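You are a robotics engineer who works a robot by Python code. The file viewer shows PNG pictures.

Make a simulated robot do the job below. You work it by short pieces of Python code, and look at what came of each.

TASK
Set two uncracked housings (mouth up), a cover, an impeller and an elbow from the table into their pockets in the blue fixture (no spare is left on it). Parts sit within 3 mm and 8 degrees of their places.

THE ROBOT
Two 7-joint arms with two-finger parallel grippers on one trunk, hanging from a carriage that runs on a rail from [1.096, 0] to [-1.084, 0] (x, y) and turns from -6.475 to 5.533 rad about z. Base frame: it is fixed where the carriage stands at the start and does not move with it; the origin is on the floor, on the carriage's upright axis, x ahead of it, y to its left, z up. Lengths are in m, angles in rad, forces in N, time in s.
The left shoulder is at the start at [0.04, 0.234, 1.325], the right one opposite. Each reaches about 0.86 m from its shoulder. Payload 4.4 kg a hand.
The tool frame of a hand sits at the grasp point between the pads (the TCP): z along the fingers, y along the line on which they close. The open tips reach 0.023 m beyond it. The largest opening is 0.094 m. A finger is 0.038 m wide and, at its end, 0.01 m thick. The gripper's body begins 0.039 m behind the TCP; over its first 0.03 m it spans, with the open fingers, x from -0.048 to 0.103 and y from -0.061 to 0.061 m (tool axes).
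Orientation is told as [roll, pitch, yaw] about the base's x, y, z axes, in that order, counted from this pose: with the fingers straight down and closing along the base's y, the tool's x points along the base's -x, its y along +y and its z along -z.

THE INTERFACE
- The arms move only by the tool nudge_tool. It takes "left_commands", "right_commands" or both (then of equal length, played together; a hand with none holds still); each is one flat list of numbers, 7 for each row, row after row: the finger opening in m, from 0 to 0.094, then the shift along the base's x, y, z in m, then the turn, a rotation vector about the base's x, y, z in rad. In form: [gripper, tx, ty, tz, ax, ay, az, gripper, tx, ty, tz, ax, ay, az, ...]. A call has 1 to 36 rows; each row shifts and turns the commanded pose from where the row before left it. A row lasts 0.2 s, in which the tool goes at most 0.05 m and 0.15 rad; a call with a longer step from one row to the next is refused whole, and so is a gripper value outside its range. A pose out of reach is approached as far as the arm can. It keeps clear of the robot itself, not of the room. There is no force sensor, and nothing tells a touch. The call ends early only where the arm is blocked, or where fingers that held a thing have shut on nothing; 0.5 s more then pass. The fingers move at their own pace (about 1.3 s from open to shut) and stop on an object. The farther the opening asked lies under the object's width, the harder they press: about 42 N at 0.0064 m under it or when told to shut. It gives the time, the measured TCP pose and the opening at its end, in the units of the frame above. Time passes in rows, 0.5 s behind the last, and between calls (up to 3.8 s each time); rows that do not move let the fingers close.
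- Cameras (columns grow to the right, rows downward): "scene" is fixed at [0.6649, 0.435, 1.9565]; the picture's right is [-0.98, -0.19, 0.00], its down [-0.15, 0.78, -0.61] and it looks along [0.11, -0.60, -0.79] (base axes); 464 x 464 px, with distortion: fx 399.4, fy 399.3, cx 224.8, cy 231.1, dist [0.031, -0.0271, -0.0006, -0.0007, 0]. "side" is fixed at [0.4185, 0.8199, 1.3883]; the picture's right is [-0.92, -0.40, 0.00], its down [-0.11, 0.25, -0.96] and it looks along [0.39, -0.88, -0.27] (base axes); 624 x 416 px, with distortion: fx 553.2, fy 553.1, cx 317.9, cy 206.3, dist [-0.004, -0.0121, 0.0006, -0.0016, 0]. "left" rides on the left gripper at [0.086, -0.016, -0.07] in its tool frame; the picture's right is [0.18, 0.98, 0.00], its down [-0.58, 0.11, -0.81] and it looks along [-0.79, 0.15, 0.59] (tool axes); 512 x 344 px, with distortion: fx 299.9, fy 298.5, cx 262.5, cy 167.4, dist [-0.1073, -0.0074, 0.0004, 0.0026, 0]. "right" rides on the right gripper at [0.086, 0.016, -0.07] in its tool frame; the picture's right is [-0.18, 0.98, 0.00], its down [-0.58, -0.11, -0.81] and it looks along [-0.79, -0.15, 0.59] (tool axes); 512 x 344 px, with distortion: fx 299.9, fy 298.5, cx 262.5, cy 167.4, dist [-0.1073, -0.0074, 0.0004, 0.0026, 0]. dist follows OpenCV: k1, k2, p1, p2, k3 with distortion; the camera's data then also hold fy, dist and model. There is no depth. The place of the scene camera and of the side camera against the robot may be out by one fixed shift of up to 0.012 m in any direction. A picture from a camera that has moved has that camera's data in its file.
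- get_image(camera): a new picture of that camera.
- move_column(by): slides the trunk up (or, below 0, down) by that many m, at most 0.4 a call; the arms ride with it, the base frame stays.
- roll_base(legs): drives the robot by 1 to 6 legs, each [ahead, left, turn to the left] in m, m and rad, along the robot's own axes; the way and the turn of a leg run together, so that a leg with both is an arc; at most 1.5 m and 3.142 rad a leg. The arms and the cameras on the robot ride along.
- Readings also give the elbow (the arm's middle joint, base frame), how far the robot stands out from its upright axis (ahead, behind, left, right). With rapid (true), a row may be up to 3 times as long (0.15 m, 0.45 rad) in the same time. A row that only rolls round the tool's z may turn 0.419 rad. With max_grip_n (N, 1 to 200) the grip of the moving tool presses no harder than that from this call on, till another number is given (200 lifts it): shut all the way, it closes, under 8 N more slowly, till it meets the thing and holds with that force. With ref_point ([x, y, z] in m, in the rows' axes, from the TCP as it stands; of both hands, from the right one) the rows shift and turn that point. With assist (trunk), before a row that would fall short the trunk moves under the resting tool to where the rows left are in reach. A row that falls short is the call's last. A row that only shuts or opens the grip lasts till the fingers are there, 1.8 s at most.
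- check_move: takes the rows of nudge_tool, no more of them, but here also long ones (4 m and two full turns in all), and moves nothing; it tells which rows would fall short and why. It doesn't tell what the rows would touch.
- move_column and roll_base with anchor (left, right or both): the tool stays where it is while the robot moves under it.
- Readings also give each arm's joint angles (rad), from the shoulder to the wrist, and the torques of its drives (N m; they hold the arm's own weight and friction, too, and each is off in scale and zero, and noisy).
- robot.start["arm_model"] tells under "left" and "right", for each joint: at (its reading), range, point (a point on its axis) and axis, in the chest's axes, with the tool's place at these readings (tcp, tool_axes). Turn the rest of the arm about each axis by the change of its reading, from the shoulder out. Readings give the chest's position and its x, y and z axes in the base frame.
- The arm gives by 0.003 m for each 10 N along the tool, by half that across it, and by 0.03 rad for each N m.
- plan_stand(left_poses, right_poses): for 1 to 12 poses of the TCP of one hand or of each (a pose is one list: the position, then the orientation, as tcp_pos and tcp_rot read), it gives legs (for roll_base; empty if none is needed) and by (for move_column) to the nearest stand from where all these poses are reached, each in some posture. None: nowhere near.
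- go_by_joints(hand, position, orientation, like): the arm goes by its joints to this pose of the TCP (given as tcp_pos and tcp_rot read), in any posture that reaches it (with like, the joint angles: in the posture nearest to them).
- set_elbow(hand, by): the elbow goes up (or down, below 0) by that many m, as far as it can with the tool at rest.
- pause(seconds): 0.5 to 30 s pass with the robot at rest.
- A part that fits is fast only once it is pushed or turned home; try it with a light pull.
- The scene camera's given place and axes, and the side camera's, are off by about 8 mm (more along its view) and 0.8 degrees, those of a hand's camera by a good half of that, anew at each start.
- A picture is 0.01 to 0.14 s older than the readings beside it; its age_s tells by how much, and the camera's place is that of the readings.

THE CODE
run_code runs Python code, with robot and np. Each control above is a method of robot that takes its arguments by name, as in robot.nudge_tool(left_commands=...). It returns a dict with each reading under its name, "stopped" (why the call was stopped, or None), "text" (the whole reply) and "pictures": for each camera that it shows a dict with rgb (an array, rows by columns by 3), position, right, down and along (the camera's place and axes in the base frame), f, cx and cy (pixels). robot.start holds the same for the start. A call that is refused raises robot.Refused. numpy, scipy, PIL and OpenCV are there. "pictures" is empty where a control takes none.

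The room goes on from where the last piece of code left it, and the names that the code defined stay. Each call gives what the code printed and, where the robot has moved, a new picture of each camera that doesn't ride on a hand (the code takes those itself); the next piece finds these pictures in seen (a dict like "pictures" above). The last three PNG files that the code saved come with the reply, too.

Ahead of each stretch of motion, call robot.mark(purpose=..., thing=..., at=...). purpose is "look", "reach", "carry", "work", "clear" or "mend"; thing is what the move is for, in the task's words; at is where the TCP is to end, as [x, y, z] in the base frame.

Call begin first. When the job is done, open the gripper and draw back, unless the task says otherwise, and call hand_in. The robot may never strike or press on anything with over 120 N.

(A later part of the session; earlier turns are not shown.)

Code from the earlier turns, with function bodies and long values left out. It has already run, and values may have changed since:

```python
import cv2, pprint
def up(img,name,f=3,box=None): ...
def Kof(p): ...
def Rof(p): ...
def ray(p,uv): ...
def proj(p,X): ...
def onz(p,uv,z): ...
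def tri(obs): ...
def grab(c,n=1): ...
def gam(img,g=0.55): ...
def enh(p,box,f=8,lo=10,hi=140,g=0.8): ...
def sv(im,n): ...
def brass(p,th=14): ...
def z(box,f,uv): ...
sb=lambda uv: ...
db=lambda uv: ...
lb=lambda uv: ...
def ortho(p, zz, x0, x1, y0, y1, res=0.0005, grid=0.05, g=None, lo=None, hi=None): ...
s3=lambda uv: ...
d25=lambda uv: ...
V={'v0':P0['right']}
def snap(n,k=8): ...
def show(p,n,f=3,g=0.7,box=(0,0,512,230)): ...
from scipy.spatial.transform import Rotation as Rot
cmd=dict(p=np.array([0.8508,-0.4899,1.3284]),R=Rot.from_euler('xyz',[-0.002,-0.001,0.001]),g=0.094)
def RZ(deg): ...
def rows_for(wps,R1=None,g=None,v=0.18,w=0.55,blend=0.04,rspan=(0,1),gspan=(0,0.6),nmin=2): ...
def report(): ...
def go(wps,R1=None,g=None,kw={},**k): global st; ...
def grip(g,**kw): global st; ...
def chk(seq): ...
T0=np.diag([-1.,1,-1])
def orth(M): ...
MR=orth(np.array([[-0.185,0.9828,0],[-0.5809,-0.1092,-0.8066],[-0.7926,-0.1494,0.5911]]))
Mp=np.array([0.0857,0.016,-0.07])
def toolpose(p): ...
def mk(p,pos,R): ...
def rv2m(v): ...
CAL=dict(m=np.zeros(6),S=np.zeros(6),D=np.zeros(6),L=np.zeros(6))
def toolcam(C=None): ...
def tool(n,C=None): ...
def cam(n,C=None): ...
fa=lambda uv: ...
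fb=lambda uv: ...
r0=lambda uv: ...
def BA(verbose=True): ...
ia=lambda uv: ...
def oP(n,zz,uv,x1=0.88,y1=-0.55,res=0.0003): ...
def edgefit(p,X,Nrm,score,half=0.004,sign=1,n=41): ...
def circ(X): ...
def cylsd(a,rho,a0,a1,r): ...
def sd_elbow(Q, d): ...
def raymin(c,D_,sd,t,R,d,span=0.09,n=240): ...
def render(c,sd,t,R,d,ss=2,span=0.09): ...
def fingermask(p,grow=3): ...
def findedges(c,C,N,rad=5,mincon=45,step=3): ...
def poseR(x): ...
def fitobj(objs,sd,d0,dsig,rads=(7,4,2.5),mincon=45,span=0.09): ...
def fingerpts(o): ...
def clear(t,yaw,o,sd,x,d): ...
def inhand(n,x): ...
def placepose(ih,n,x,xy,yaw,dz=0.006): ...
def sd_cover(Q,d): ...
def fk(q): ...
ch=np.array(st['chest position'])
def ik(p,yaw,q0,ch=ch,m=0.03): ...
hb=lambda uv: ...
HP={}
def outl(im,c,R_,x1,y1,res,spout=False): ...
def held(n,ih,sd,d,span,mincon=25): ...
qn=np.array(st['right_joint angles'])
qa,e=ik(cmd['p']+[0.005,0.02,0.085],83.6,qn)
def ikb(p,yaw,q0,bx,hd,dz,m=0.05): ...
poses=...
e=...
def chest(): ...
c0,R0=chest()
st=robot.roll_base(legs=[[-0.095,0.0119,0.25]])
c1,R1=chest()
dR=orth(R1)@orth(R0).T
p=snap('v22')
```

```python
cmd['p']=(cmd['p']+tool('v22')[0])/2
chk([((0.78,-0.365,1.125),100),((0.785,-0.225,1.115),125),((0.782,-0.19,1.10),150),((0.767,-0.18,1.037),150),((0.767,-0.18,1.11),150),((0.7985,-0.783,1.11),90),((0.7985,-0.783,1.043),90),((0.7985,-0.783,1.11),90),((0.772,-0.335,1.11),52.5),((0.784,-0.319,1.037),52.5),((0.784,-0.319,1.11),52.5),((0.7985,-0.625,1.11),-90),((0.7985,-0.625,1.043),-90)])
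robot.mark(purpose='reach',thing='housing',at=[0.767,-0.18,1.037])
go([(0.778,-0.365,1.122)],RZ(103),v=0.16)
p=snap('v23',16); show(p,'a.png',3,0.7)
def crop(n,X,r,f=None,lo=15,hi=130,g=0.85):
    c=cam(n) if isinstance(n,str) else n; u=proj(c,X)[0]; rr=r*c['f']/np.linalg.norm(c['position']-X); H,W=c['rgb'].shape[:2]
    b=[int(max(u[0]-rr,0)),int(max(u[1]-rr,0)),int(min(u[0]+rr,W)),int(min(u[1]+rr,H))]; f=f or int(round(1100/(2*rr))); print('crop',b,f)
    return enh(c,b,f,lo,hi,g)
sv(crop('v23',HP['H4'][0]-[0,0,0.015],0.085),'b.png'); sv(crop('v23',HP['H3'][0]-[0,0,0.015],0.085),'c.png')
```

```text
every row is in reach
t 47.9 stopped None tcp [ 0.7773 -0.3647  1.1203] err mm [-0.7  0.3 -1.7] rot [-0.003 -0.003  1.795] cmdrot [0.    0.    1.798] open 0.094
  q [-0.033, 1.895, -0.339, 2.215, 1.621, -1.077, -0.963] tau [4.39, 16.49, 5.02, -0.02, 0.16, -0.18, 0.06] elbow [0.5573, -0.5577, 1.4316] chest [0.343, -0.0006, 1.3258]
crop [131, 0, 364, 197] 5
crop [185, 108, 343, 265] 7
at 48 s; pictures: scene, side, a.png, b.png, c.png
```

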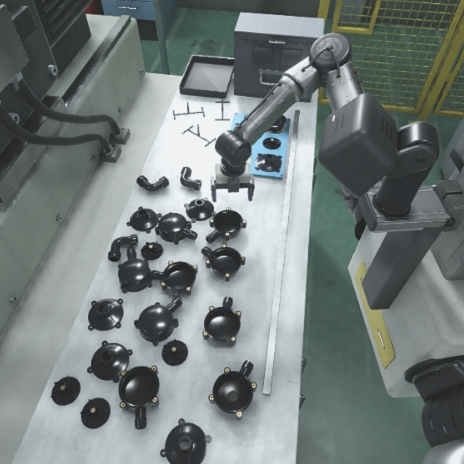

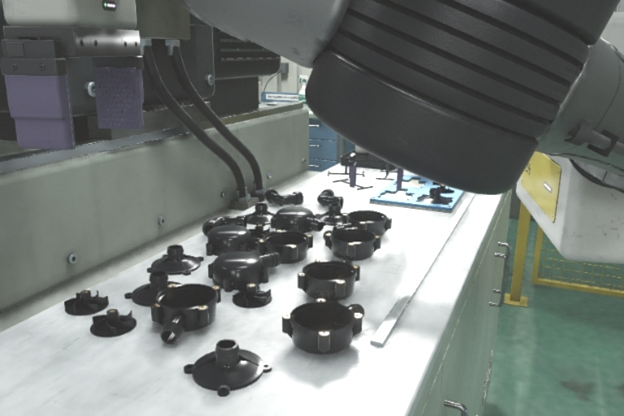

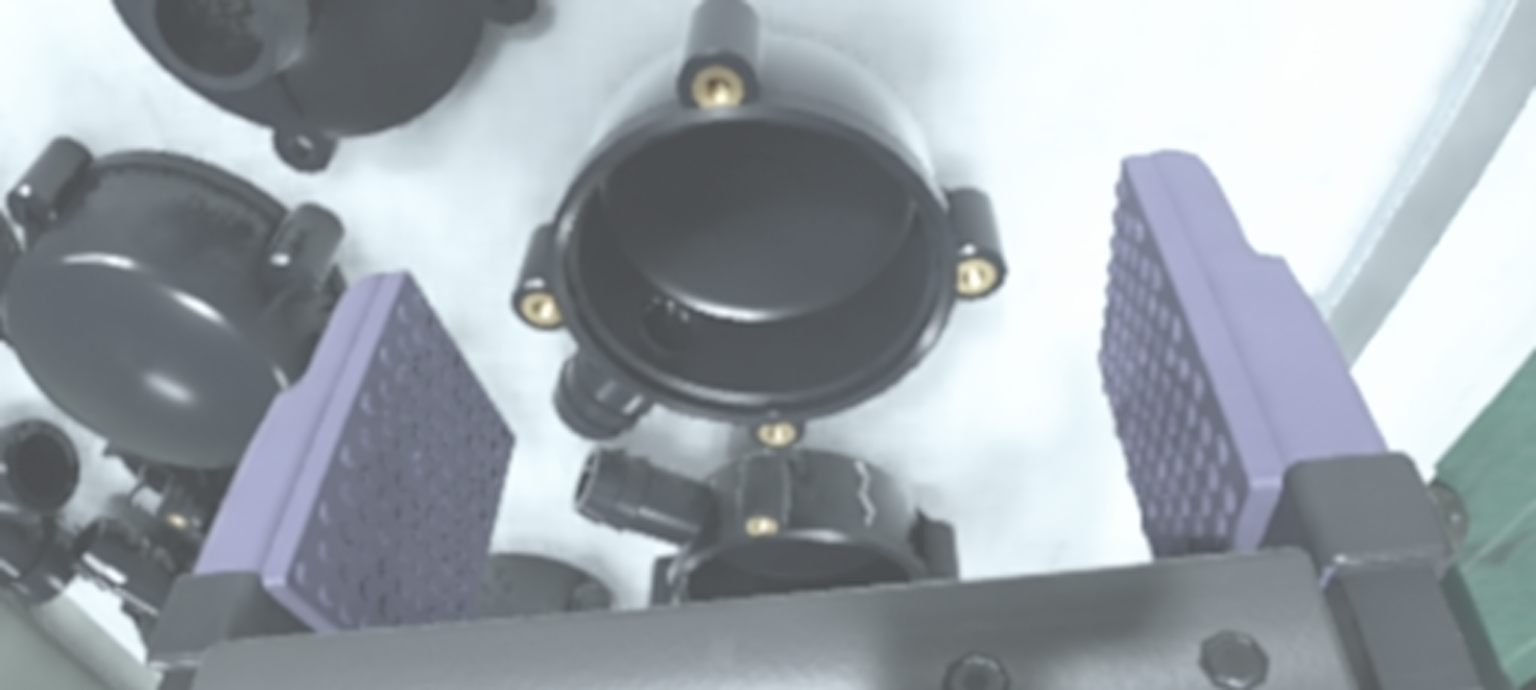

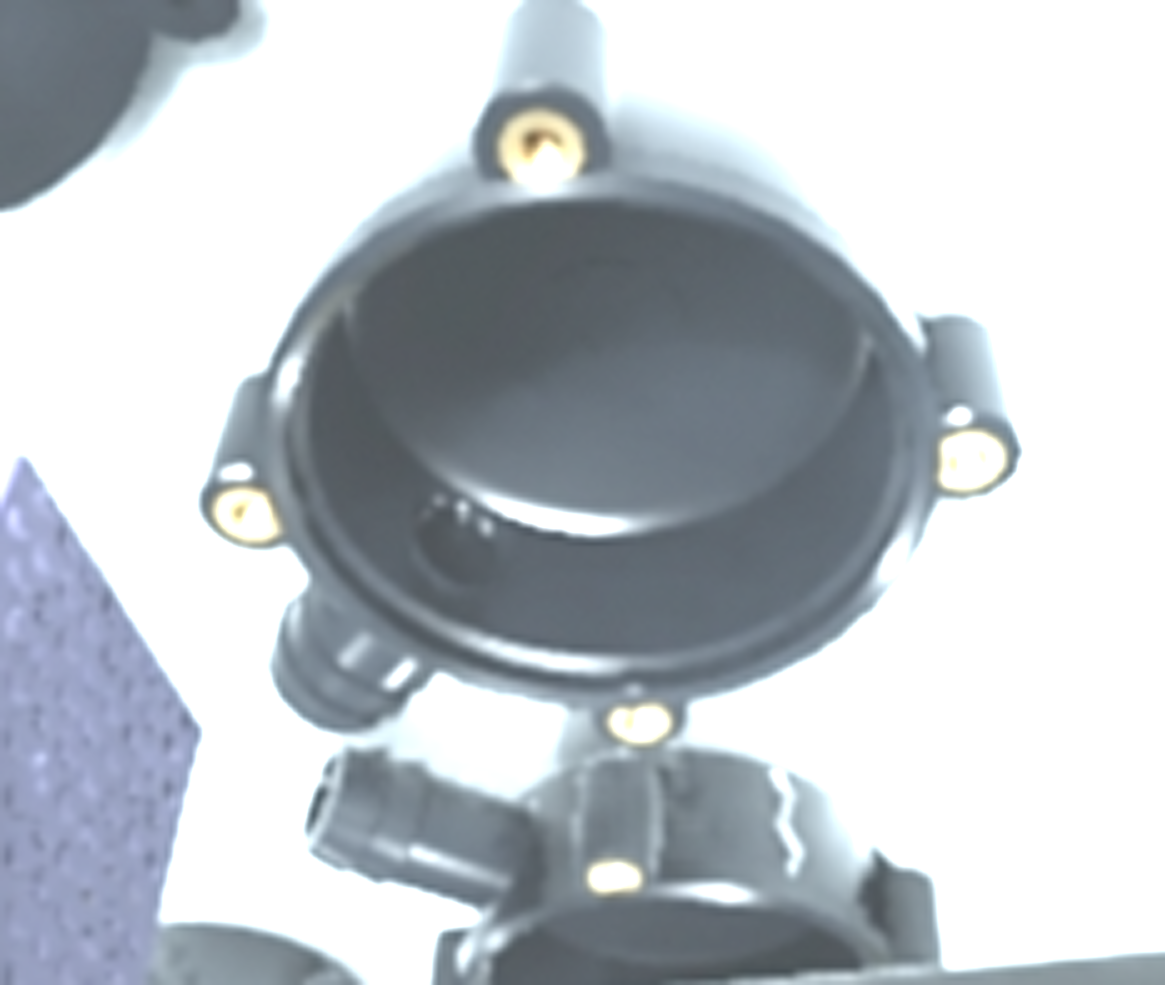

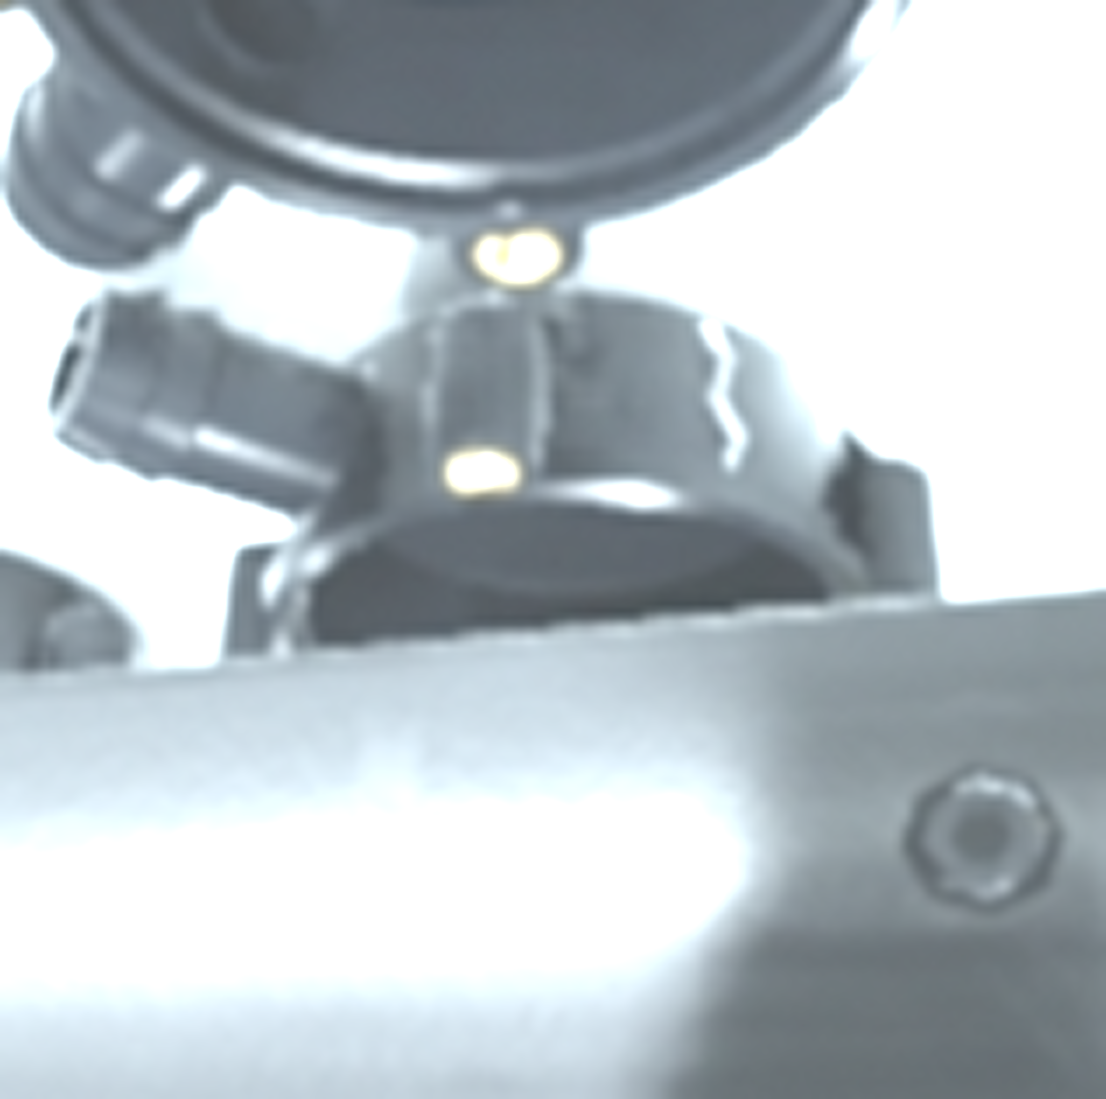

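```python
X=onz(cam('S'),[sb(u) for u in[(187,744),(431,709),(439,957),(184,997)]],1.0365); c=X.mean(0); a=np.arctan2(X[:,1]-c[1],X[:,0]-c[0]); HP['H6']=(c,np.degrees(np.angle(np.exp(4j*(a-np.radians(110+45))).sum())/4)+110)
def unwrap(c,ctr,yaw,label,lo=20,hi=190,z0=1.0):
    th=np.radians(np.arange(-180,180,0.25)); zs=np.linspace(z0+0.040,z0+0.002,130); TH,Z=np.meshgrid(th,zs); A=TH+np.radians(yaw)
    N=np.stack([np.cos(A),np.sin(A),0*A],-1); X=N*0.0415+np.stack([0*A+ctr[0],0*A+ctr[1],Z],-1)
    d=c['position']-X; dist=np.linalg.norm(d,axis=-1); cs=(d*N).sum(-1)/dist
    uv=proj(c,X.reshape(-1,3)).astype(np.float32).reshape(*TH.shape,2)
    im=cv2.remap(c['f32'],uv[...,0],uv[...,1],cv2.INTER_CUBIC); fm=cv2.remap(fingermask(c,0),uv[...,0],uv[...,1],cv2.INTER_NEAREST)
    im=(255*np.clip((im-lo)/(hi-lo),0,1)).astype(np.uint8); im[(cs<0.03)|(fm>0)|(-d@c['along']<0.3*dist)]=0
    cv2.putText(im,label+' %.1fmm/px'%(dist.mean()/c['f']*1e3),(2,14),0,0.5,(255,60,60),1)
    for a in range(-135,180,45): cv2.putText(im,str(a),(int((a+180)*4)-10,127),0,0.4,(255,255,0),1)
    im[-1]=255; return im
def unw(h,ns,**k): return np.vstack([unwrap(cam(n) if isinstance(n,str) else n,*HP[h],h+' '+(n if isinstance(n,str) else '*'),**k) for n in ns])
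sv(np.vstack([unw('H3',['v23','v0','D']),unw('H4',['S','D','v0','v15','v22']),unw('H4',['v23'],hi=250)]),'a.png')
sv(np.vstack([unw('H2',['S','D','L','v0']),unw('H1',['S','D','L'])]),'b.png')
sv(np.vstack([unw('H5',['S','D','L','v0','v23']),unw('H6',['S','D','L'])]),'c.png')
```

```text
at 48 s; pictures: a.png, b.png, c.png
```

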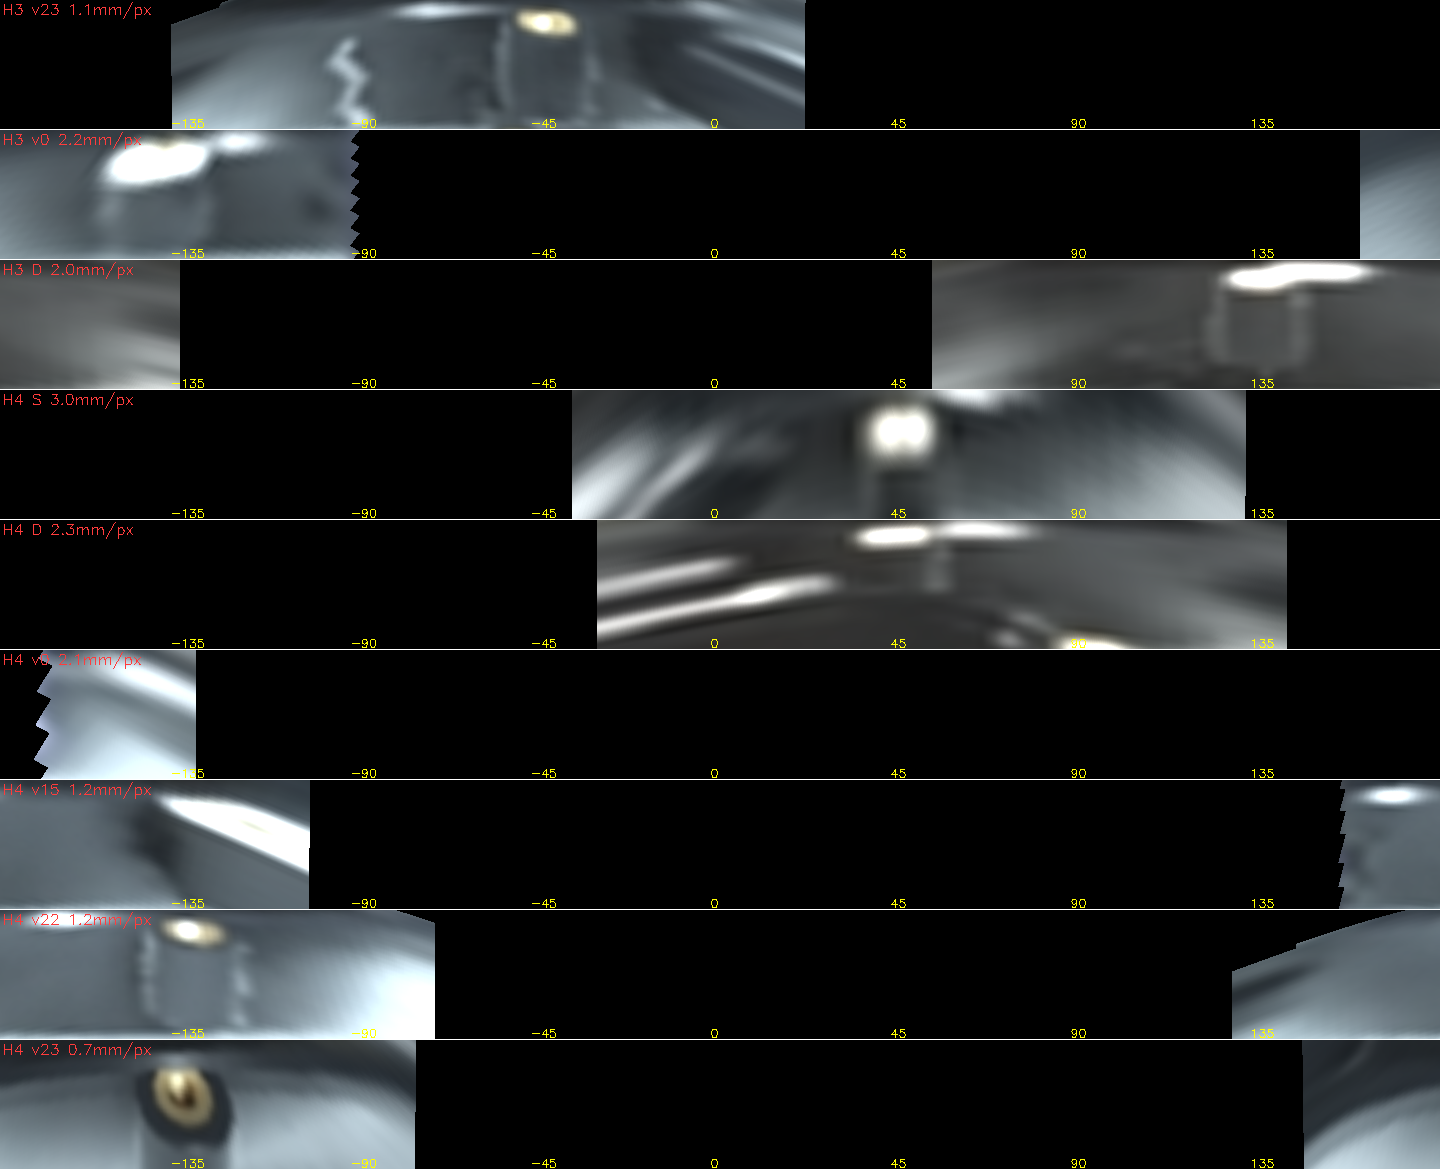

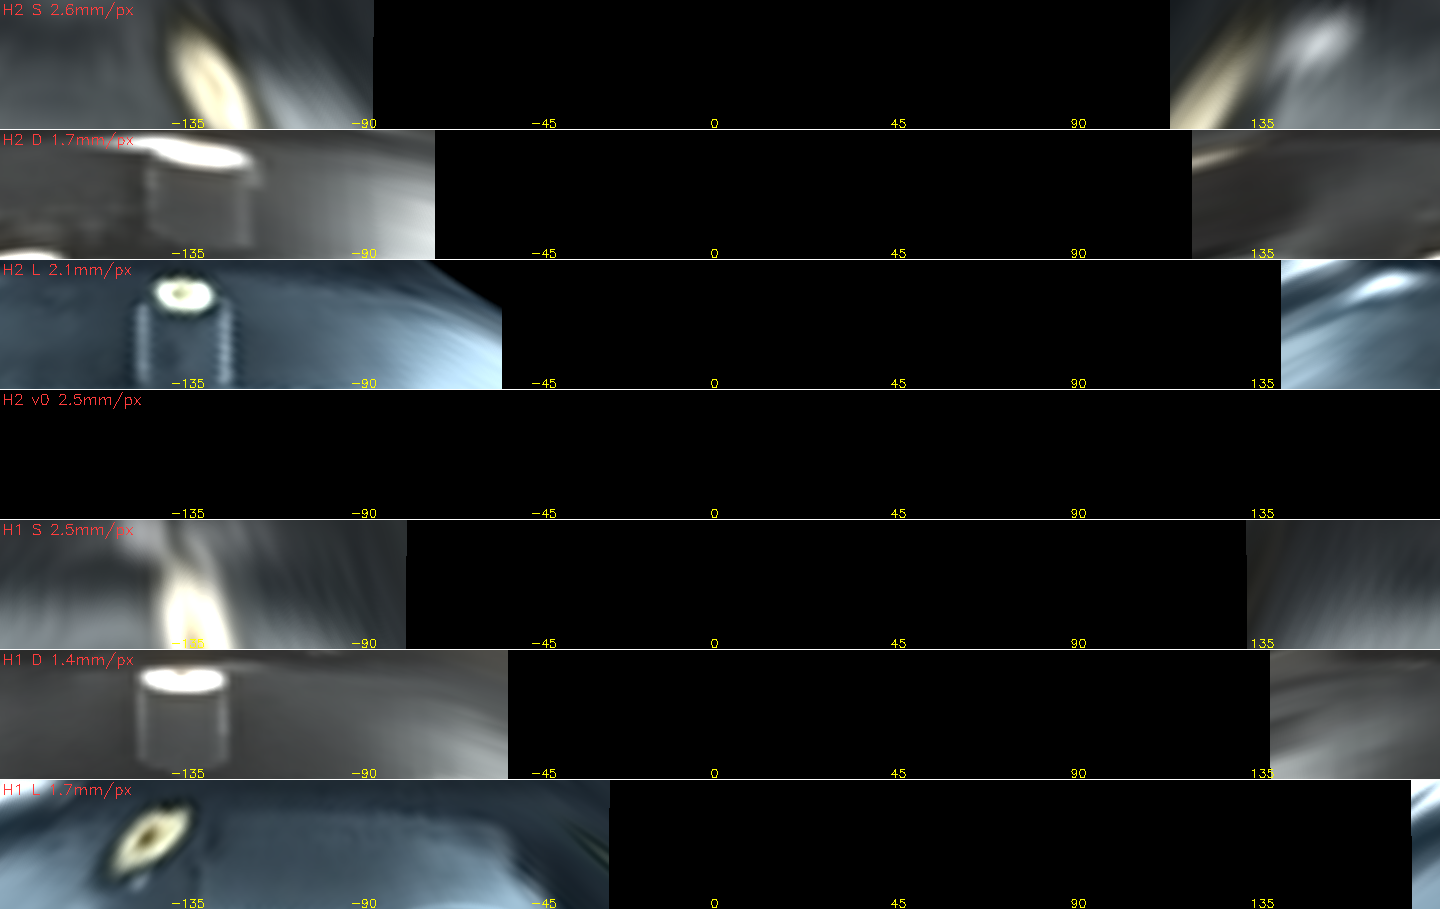

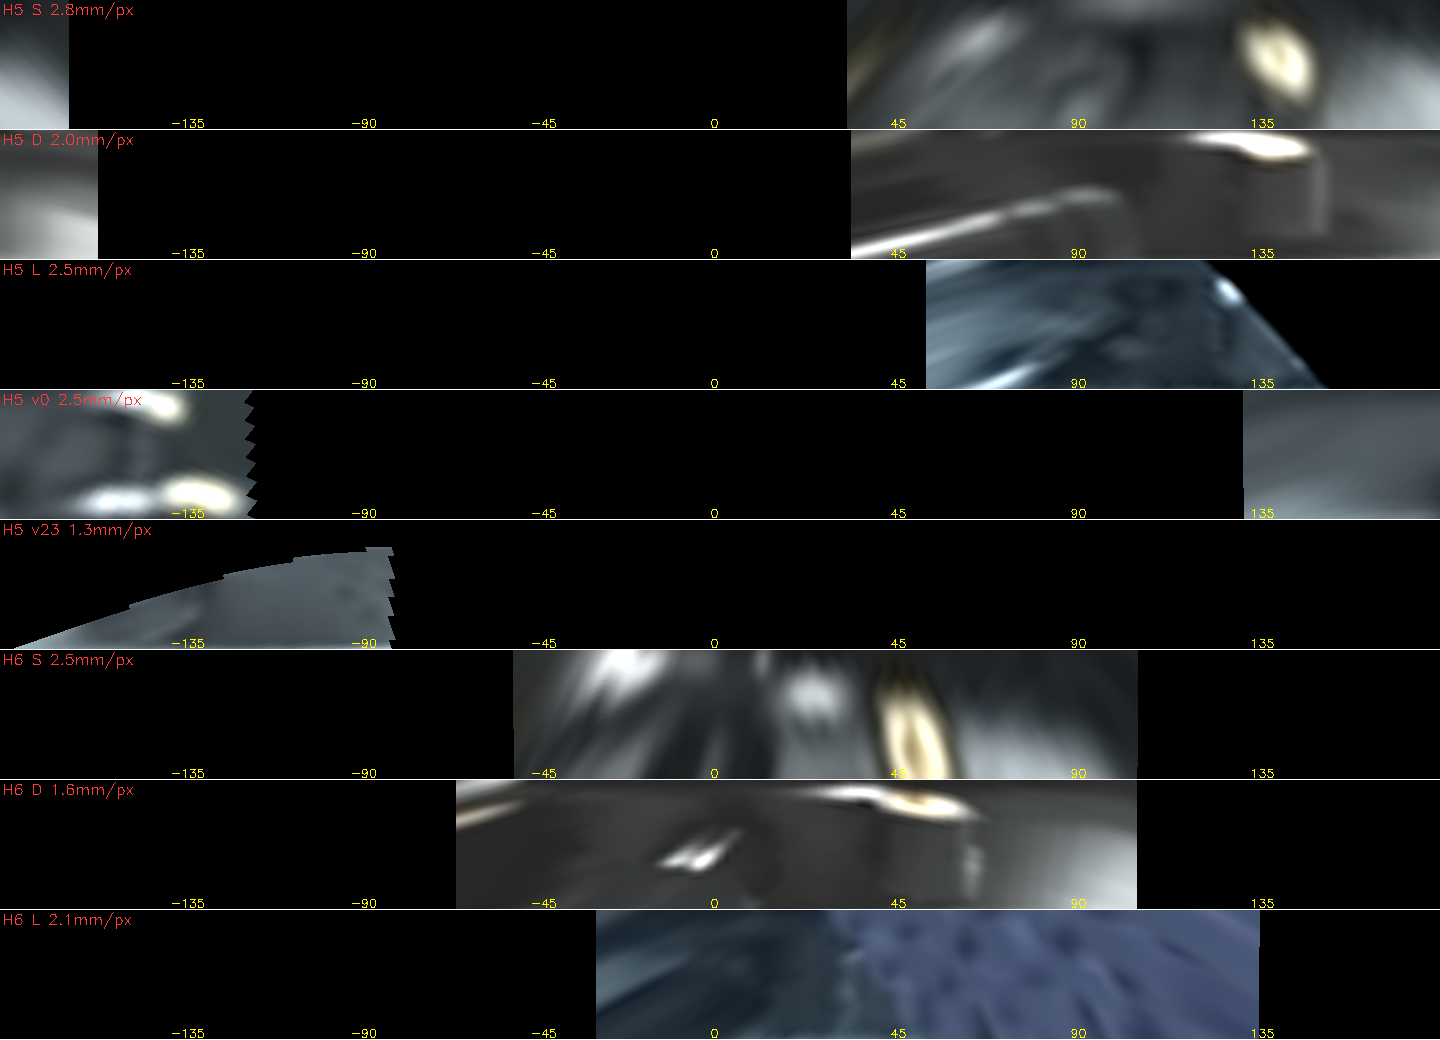

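```python
chk([((0.872,-0.33,1.10),163),((0.895,-0.16,1.11),170),((0.90,-0.11,1.10),178),((0.882,-0.1085,1.037),178),((0.882,-0.1085,1.11),178),((0.7985,-0.783,1.11),90),((0.7985,-0.783,1.043),90),((0.7985,-0.783,1.11),90),((0.772,-0.335,1.11),52.5),((0.784,-0.319,1.037),52.5),((0.784,-0.319,1.11),52.5),((0.7985,-0.625,1.11),-90),((0.7985,-0.625,1.043),-90)])
def virt(t,yaw,o=0.094):
    R=RZ(yaw).as_matrix()@T0; m=CAL['m']; c=mk(V['v23'],np.array(t)+R@(Mp+m[:3]),rv2m(m[3:])@MR@R.T); c['open']=o
    im=np.full((344,512,3),230,np.uint8)
    for k,(ctr,yw) in HP.items():
        for a in range(-180,180,5):
            n=np.array([np.cos(np.radians(a+yw)),np.sin(np.radians(a+yw)),0]); X=ctr+n*0.042; d=c['position']-X+[0,0,.015]; cs=d@n/np.linalg.norm(d)
            if -d@c['along']<0.5*np.linalg.norm(d): continue
            u=proj(c,[X,X-[0,0,0.03]]).astype(int).tolist()
            if cs>0.05: cv2.line(im,u[0],u[1],(0,160,0) if cs>0.5 else (220,150,0),2)
            cv2.circle(im,u[0],1,(0,0,0))
            if a%90==0: cv2.putText(im,k+':%d'%a,u[0],0,0.35,(200,0,0))
    im[fingermask(c,0)>0]//=3; cv2.putText(im,str((t,yaw)),(100,240),0,0.5,(255,255,255)); return im[:260]
sv(np.vstack([np.hstack([virt((0.872,-0.33,1.10),163),virt((0.86,-0.33,1.10),150),virt((0.875,-0.31,1.10),165)]),np.hstack([virt((0.895,-0.16,1.11),170),virt((0.89,-0.2,1.11),165),virt((0.90,-0.12,1.10),178)])]),'a.png')
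sv(crop('v22',HP['H4'][0]-[0,0,0.015],0.06,lo=40,hi=255,g=1),'b.png')
sv(ortho(cam('S'),1.025,0.7,1.08,-0.4,0.1,0.0004,0.02,0.7),'c.png')
```

```text
every row is in reach
crop [186, 147, 284, 244] 11
at 48 s; pictures: scene, side, a.png, b.png, c.png
```

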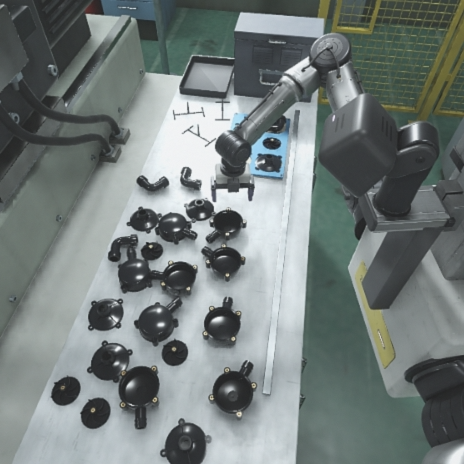

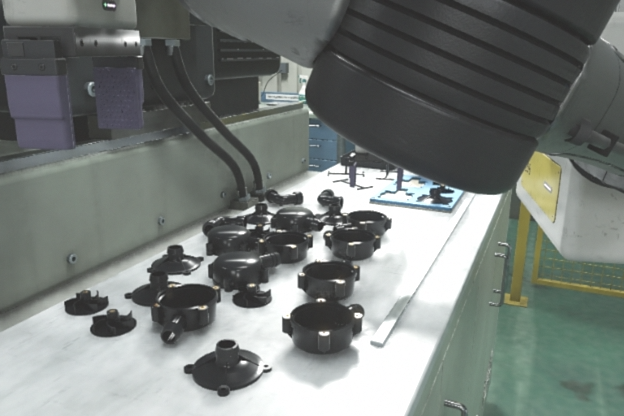

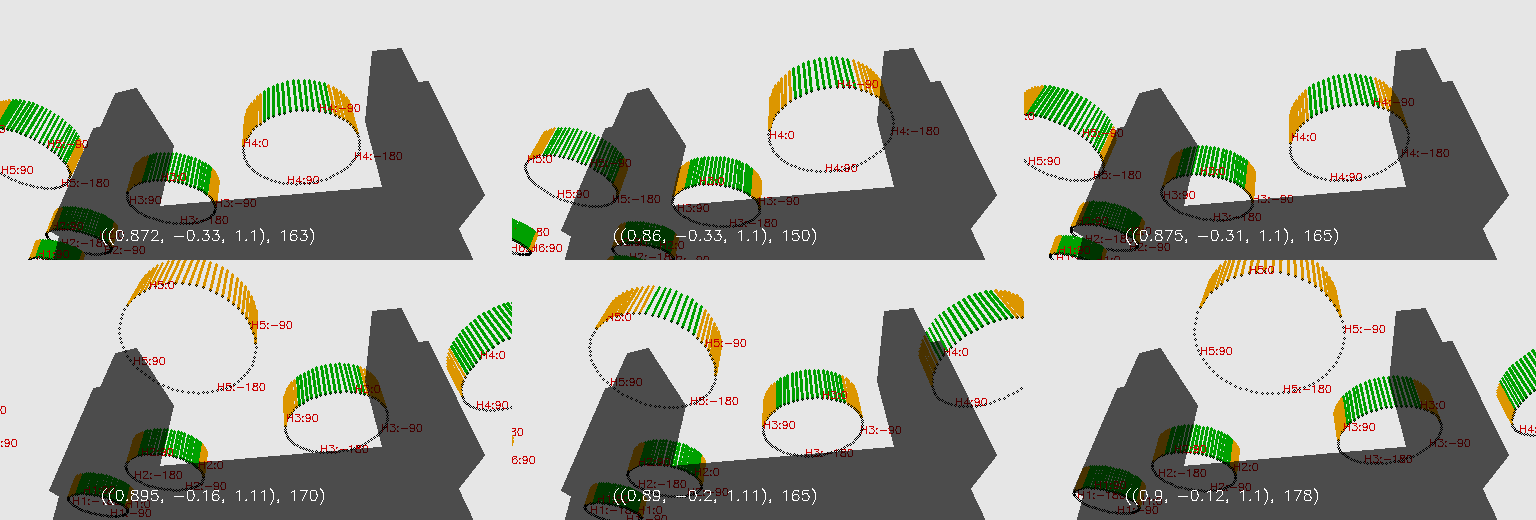

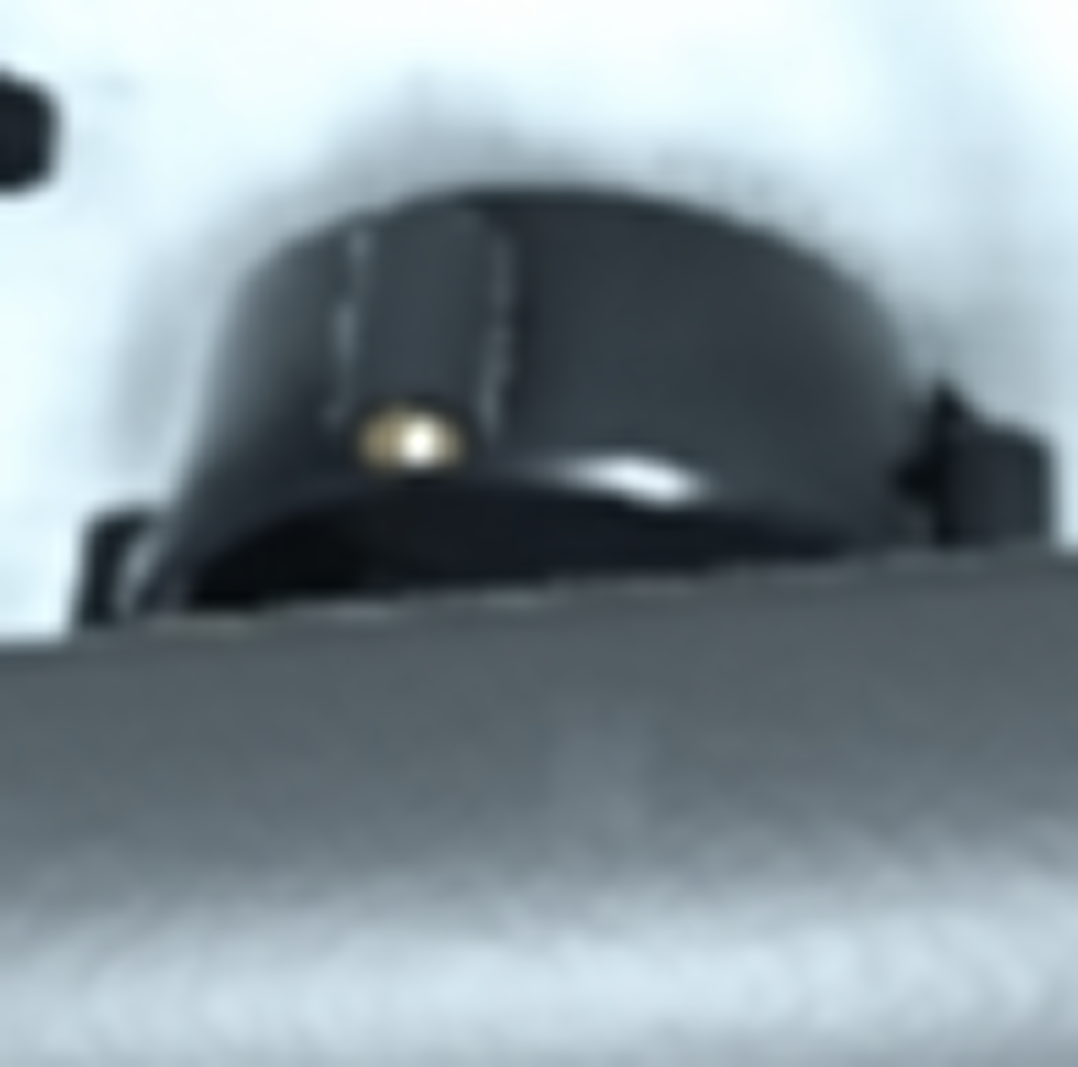

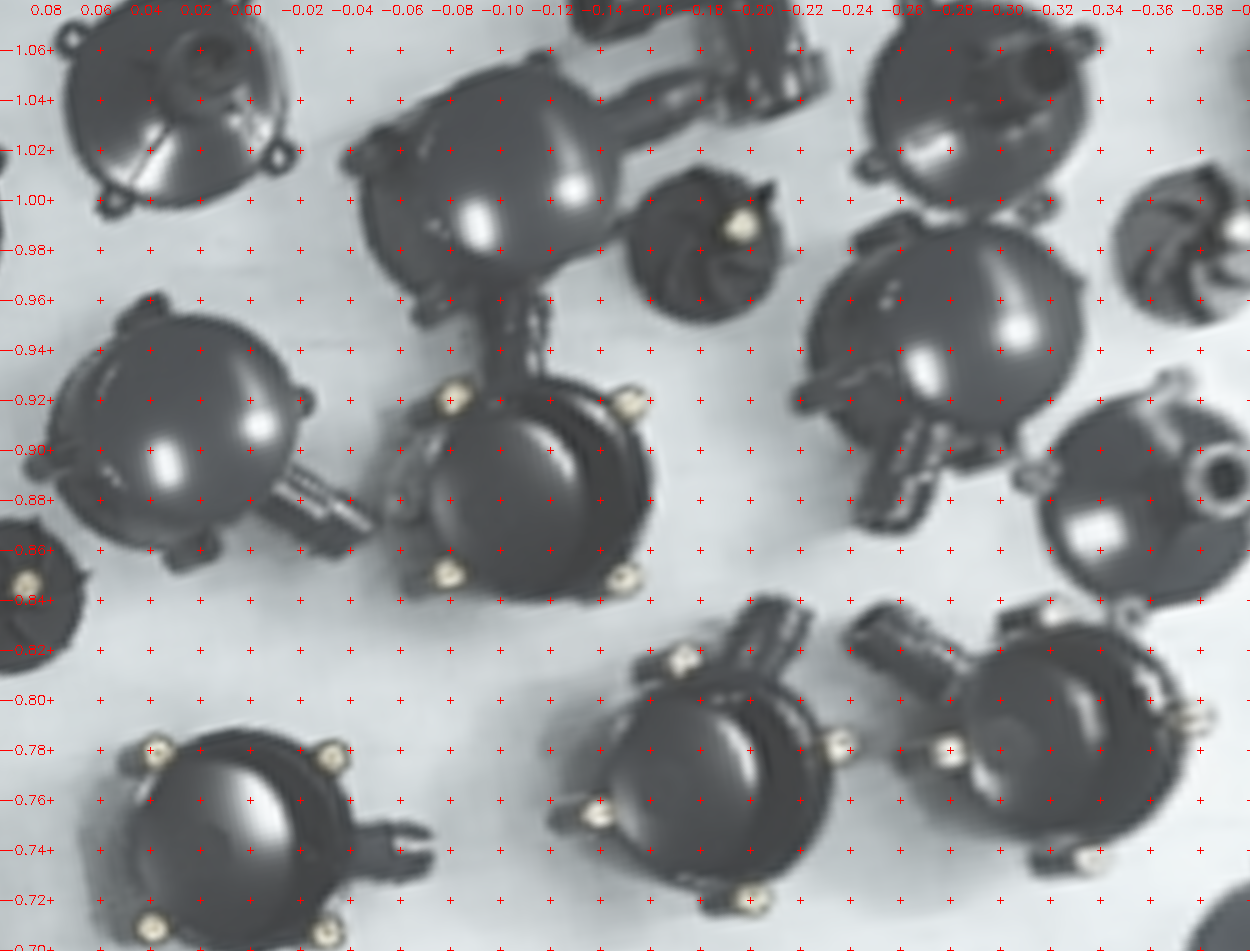

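```python
robot.mark(purpose='look',thing='housing',at=[0.872,-0.325,1.10])
go([(0.872,-0.325,1.10)],RZ(158),v=0.16)
p=snap('v24',16); show(p,'a.png',3,0.7)
sv(np.vstack([unw('H4',['v24']),unw('H5',['v24']),unw('H3',['v24'])]),'b.png')
sv(crop('v24',HP['H4'][0]-[0,0,0.015],0.075,hi=170),'c.png')
```

```text
t 50.5 stopped None tcp [ 0.8719 -0.324   1.1004] err mm [-0.1  1.   0.4] rot [0.000e+00 1.000e-03 2.758e+00] cmdrot [0.    0.    2.758] open 0.094
  q [-0.754, 2.026, 0.316, 1.939, 1.733, -1.009, -1.948] tau [8.55, 11.32, 5.19, -0.93, 0.18, -0.19, 0.05] elbow [0.6583, -0.5041, 1.4298] chest [0.343, -0.0006, 1.3251]
crop [218, 33, 416, 231] 6
at 50 s; pictures: scene, side, a.png, b.png, c.png
```

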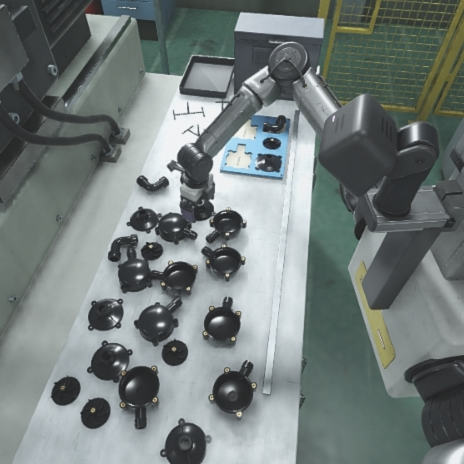

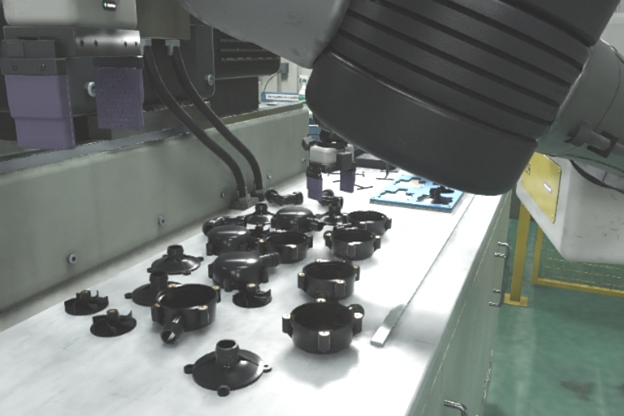

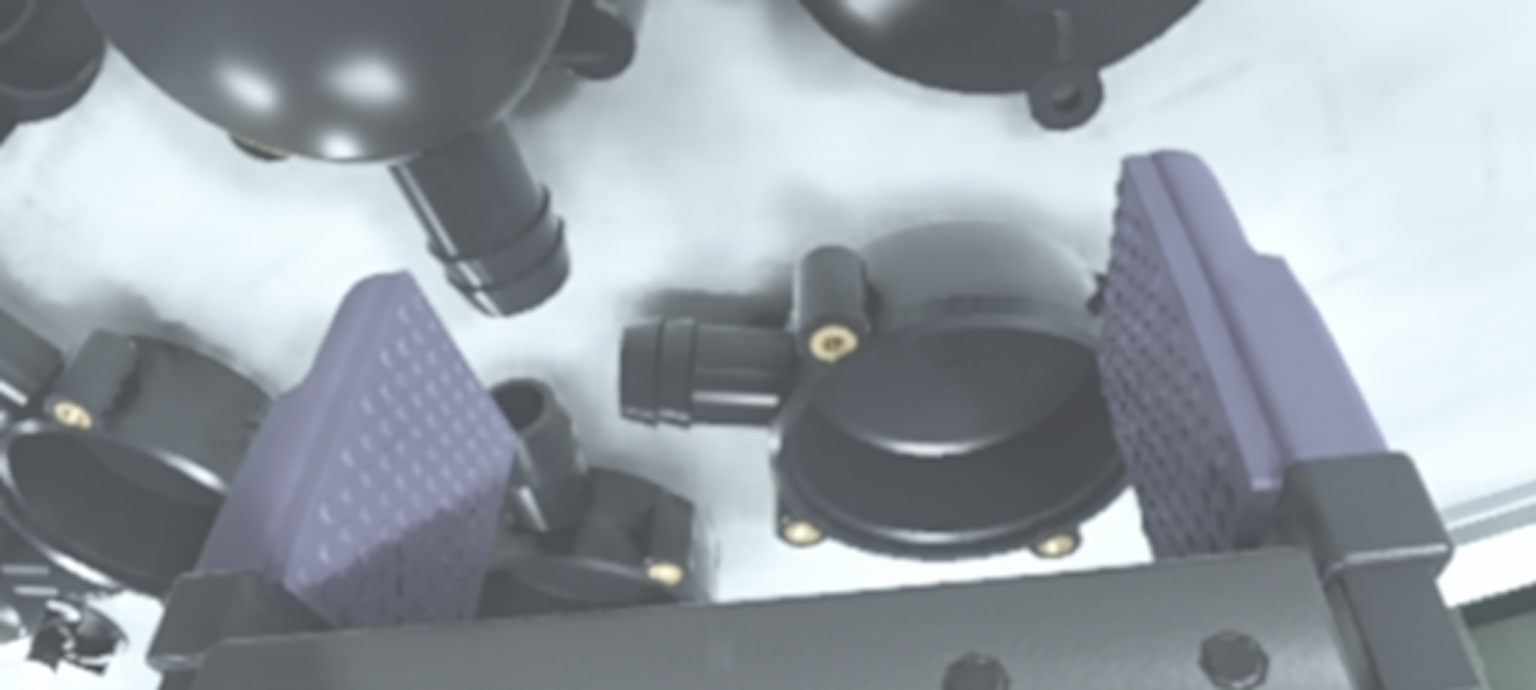

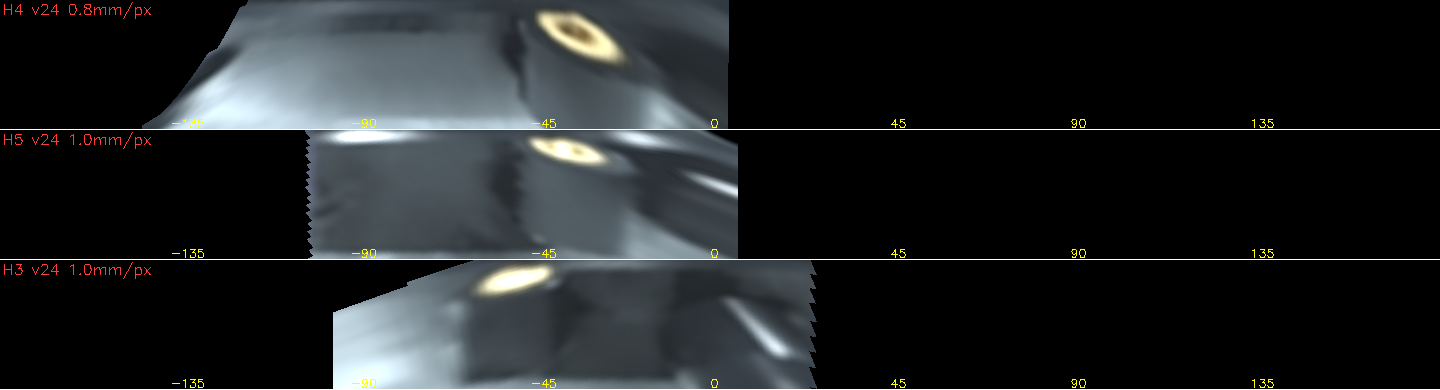

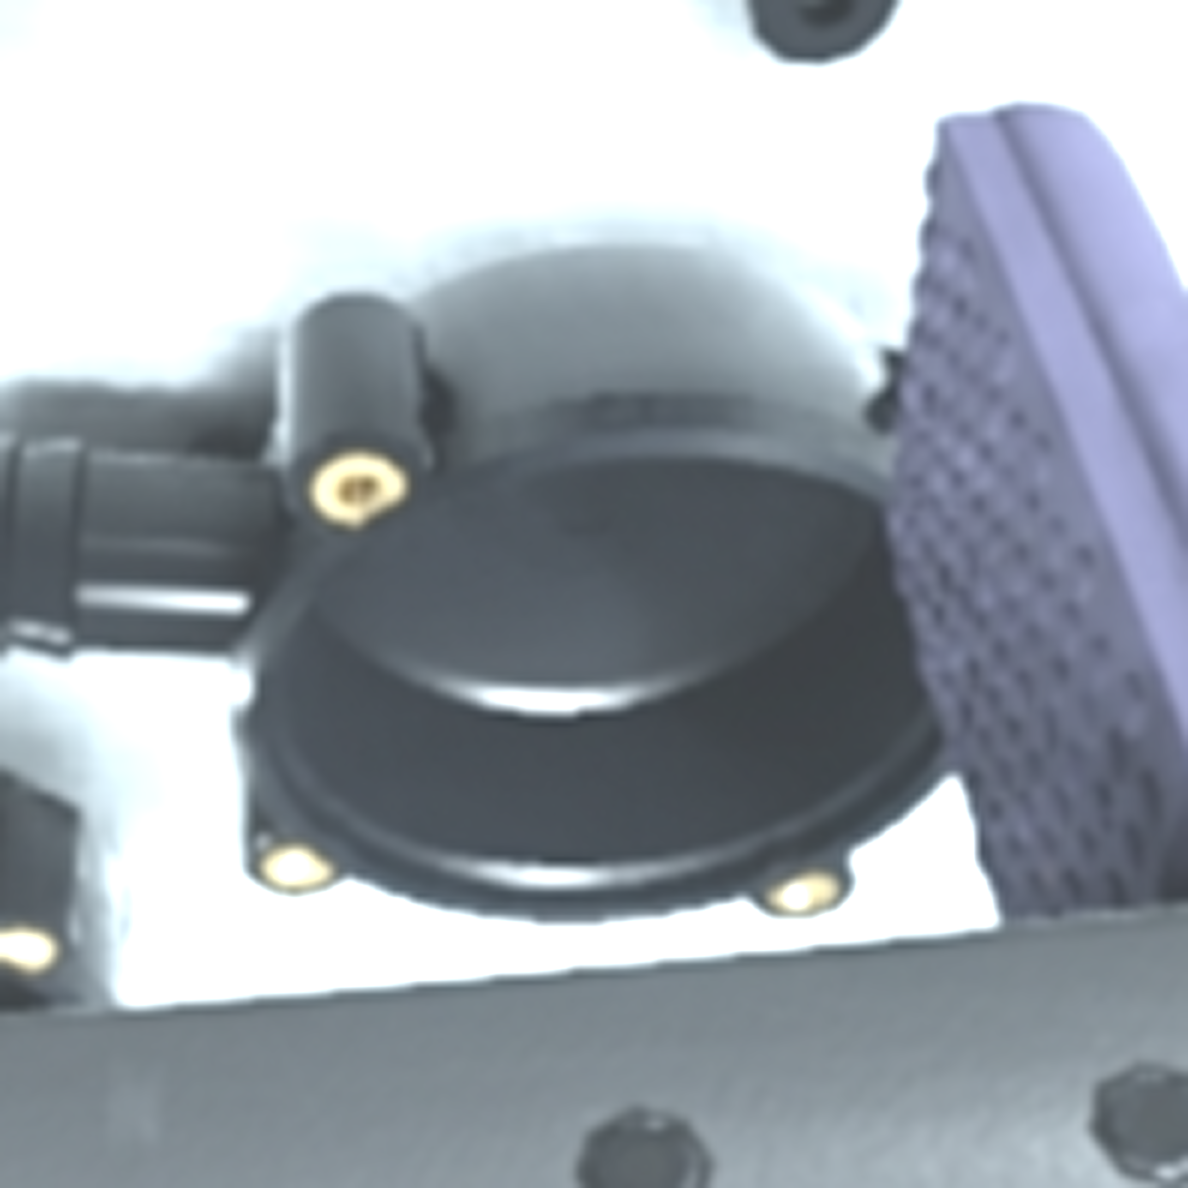

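```python
robot.mark(purpose='reach',thing='housing',at=[0.882,-0.1085,1.04])
go([(0.899,-0.112,1.10)],RZ(178),v=0.16)
p=snap('v25',16); show(p,'a.png',3,0.7)
sv(crop('v24',HP['H5'][0]-[0,0,0.015],0.06,hi=150),'b.png')
sv(crop('D',HP['H5'][0]-[0,0,0.015],0.075,hi=150),'c.png')
```

```text
t 52.6 stopped None tcp [ 0.8994 -0.1098  1.1007] err mm [0.4 2.2 0.7] rot [-3.000e-03 -2.000e-03  3.102e+00] cmdrot [0.    0.    3.107] open 0.094
  q [-1.072, 2.525, 0.651, 1.836, 1.88, -0.908, -1.932] tau [13.93, 2.0, 4.54, -1.44, 0.15, -0.06, 0.17] elbow [0.7713, -0.3387, 1.4539] chest [0.343, -0.0006, 1.3251]
crop [0, 100, 108, 215] 10
crop [247, 208, 323, 283] 15
at 53 s; pictures: scene, side, a.png, b.png, c.png
```

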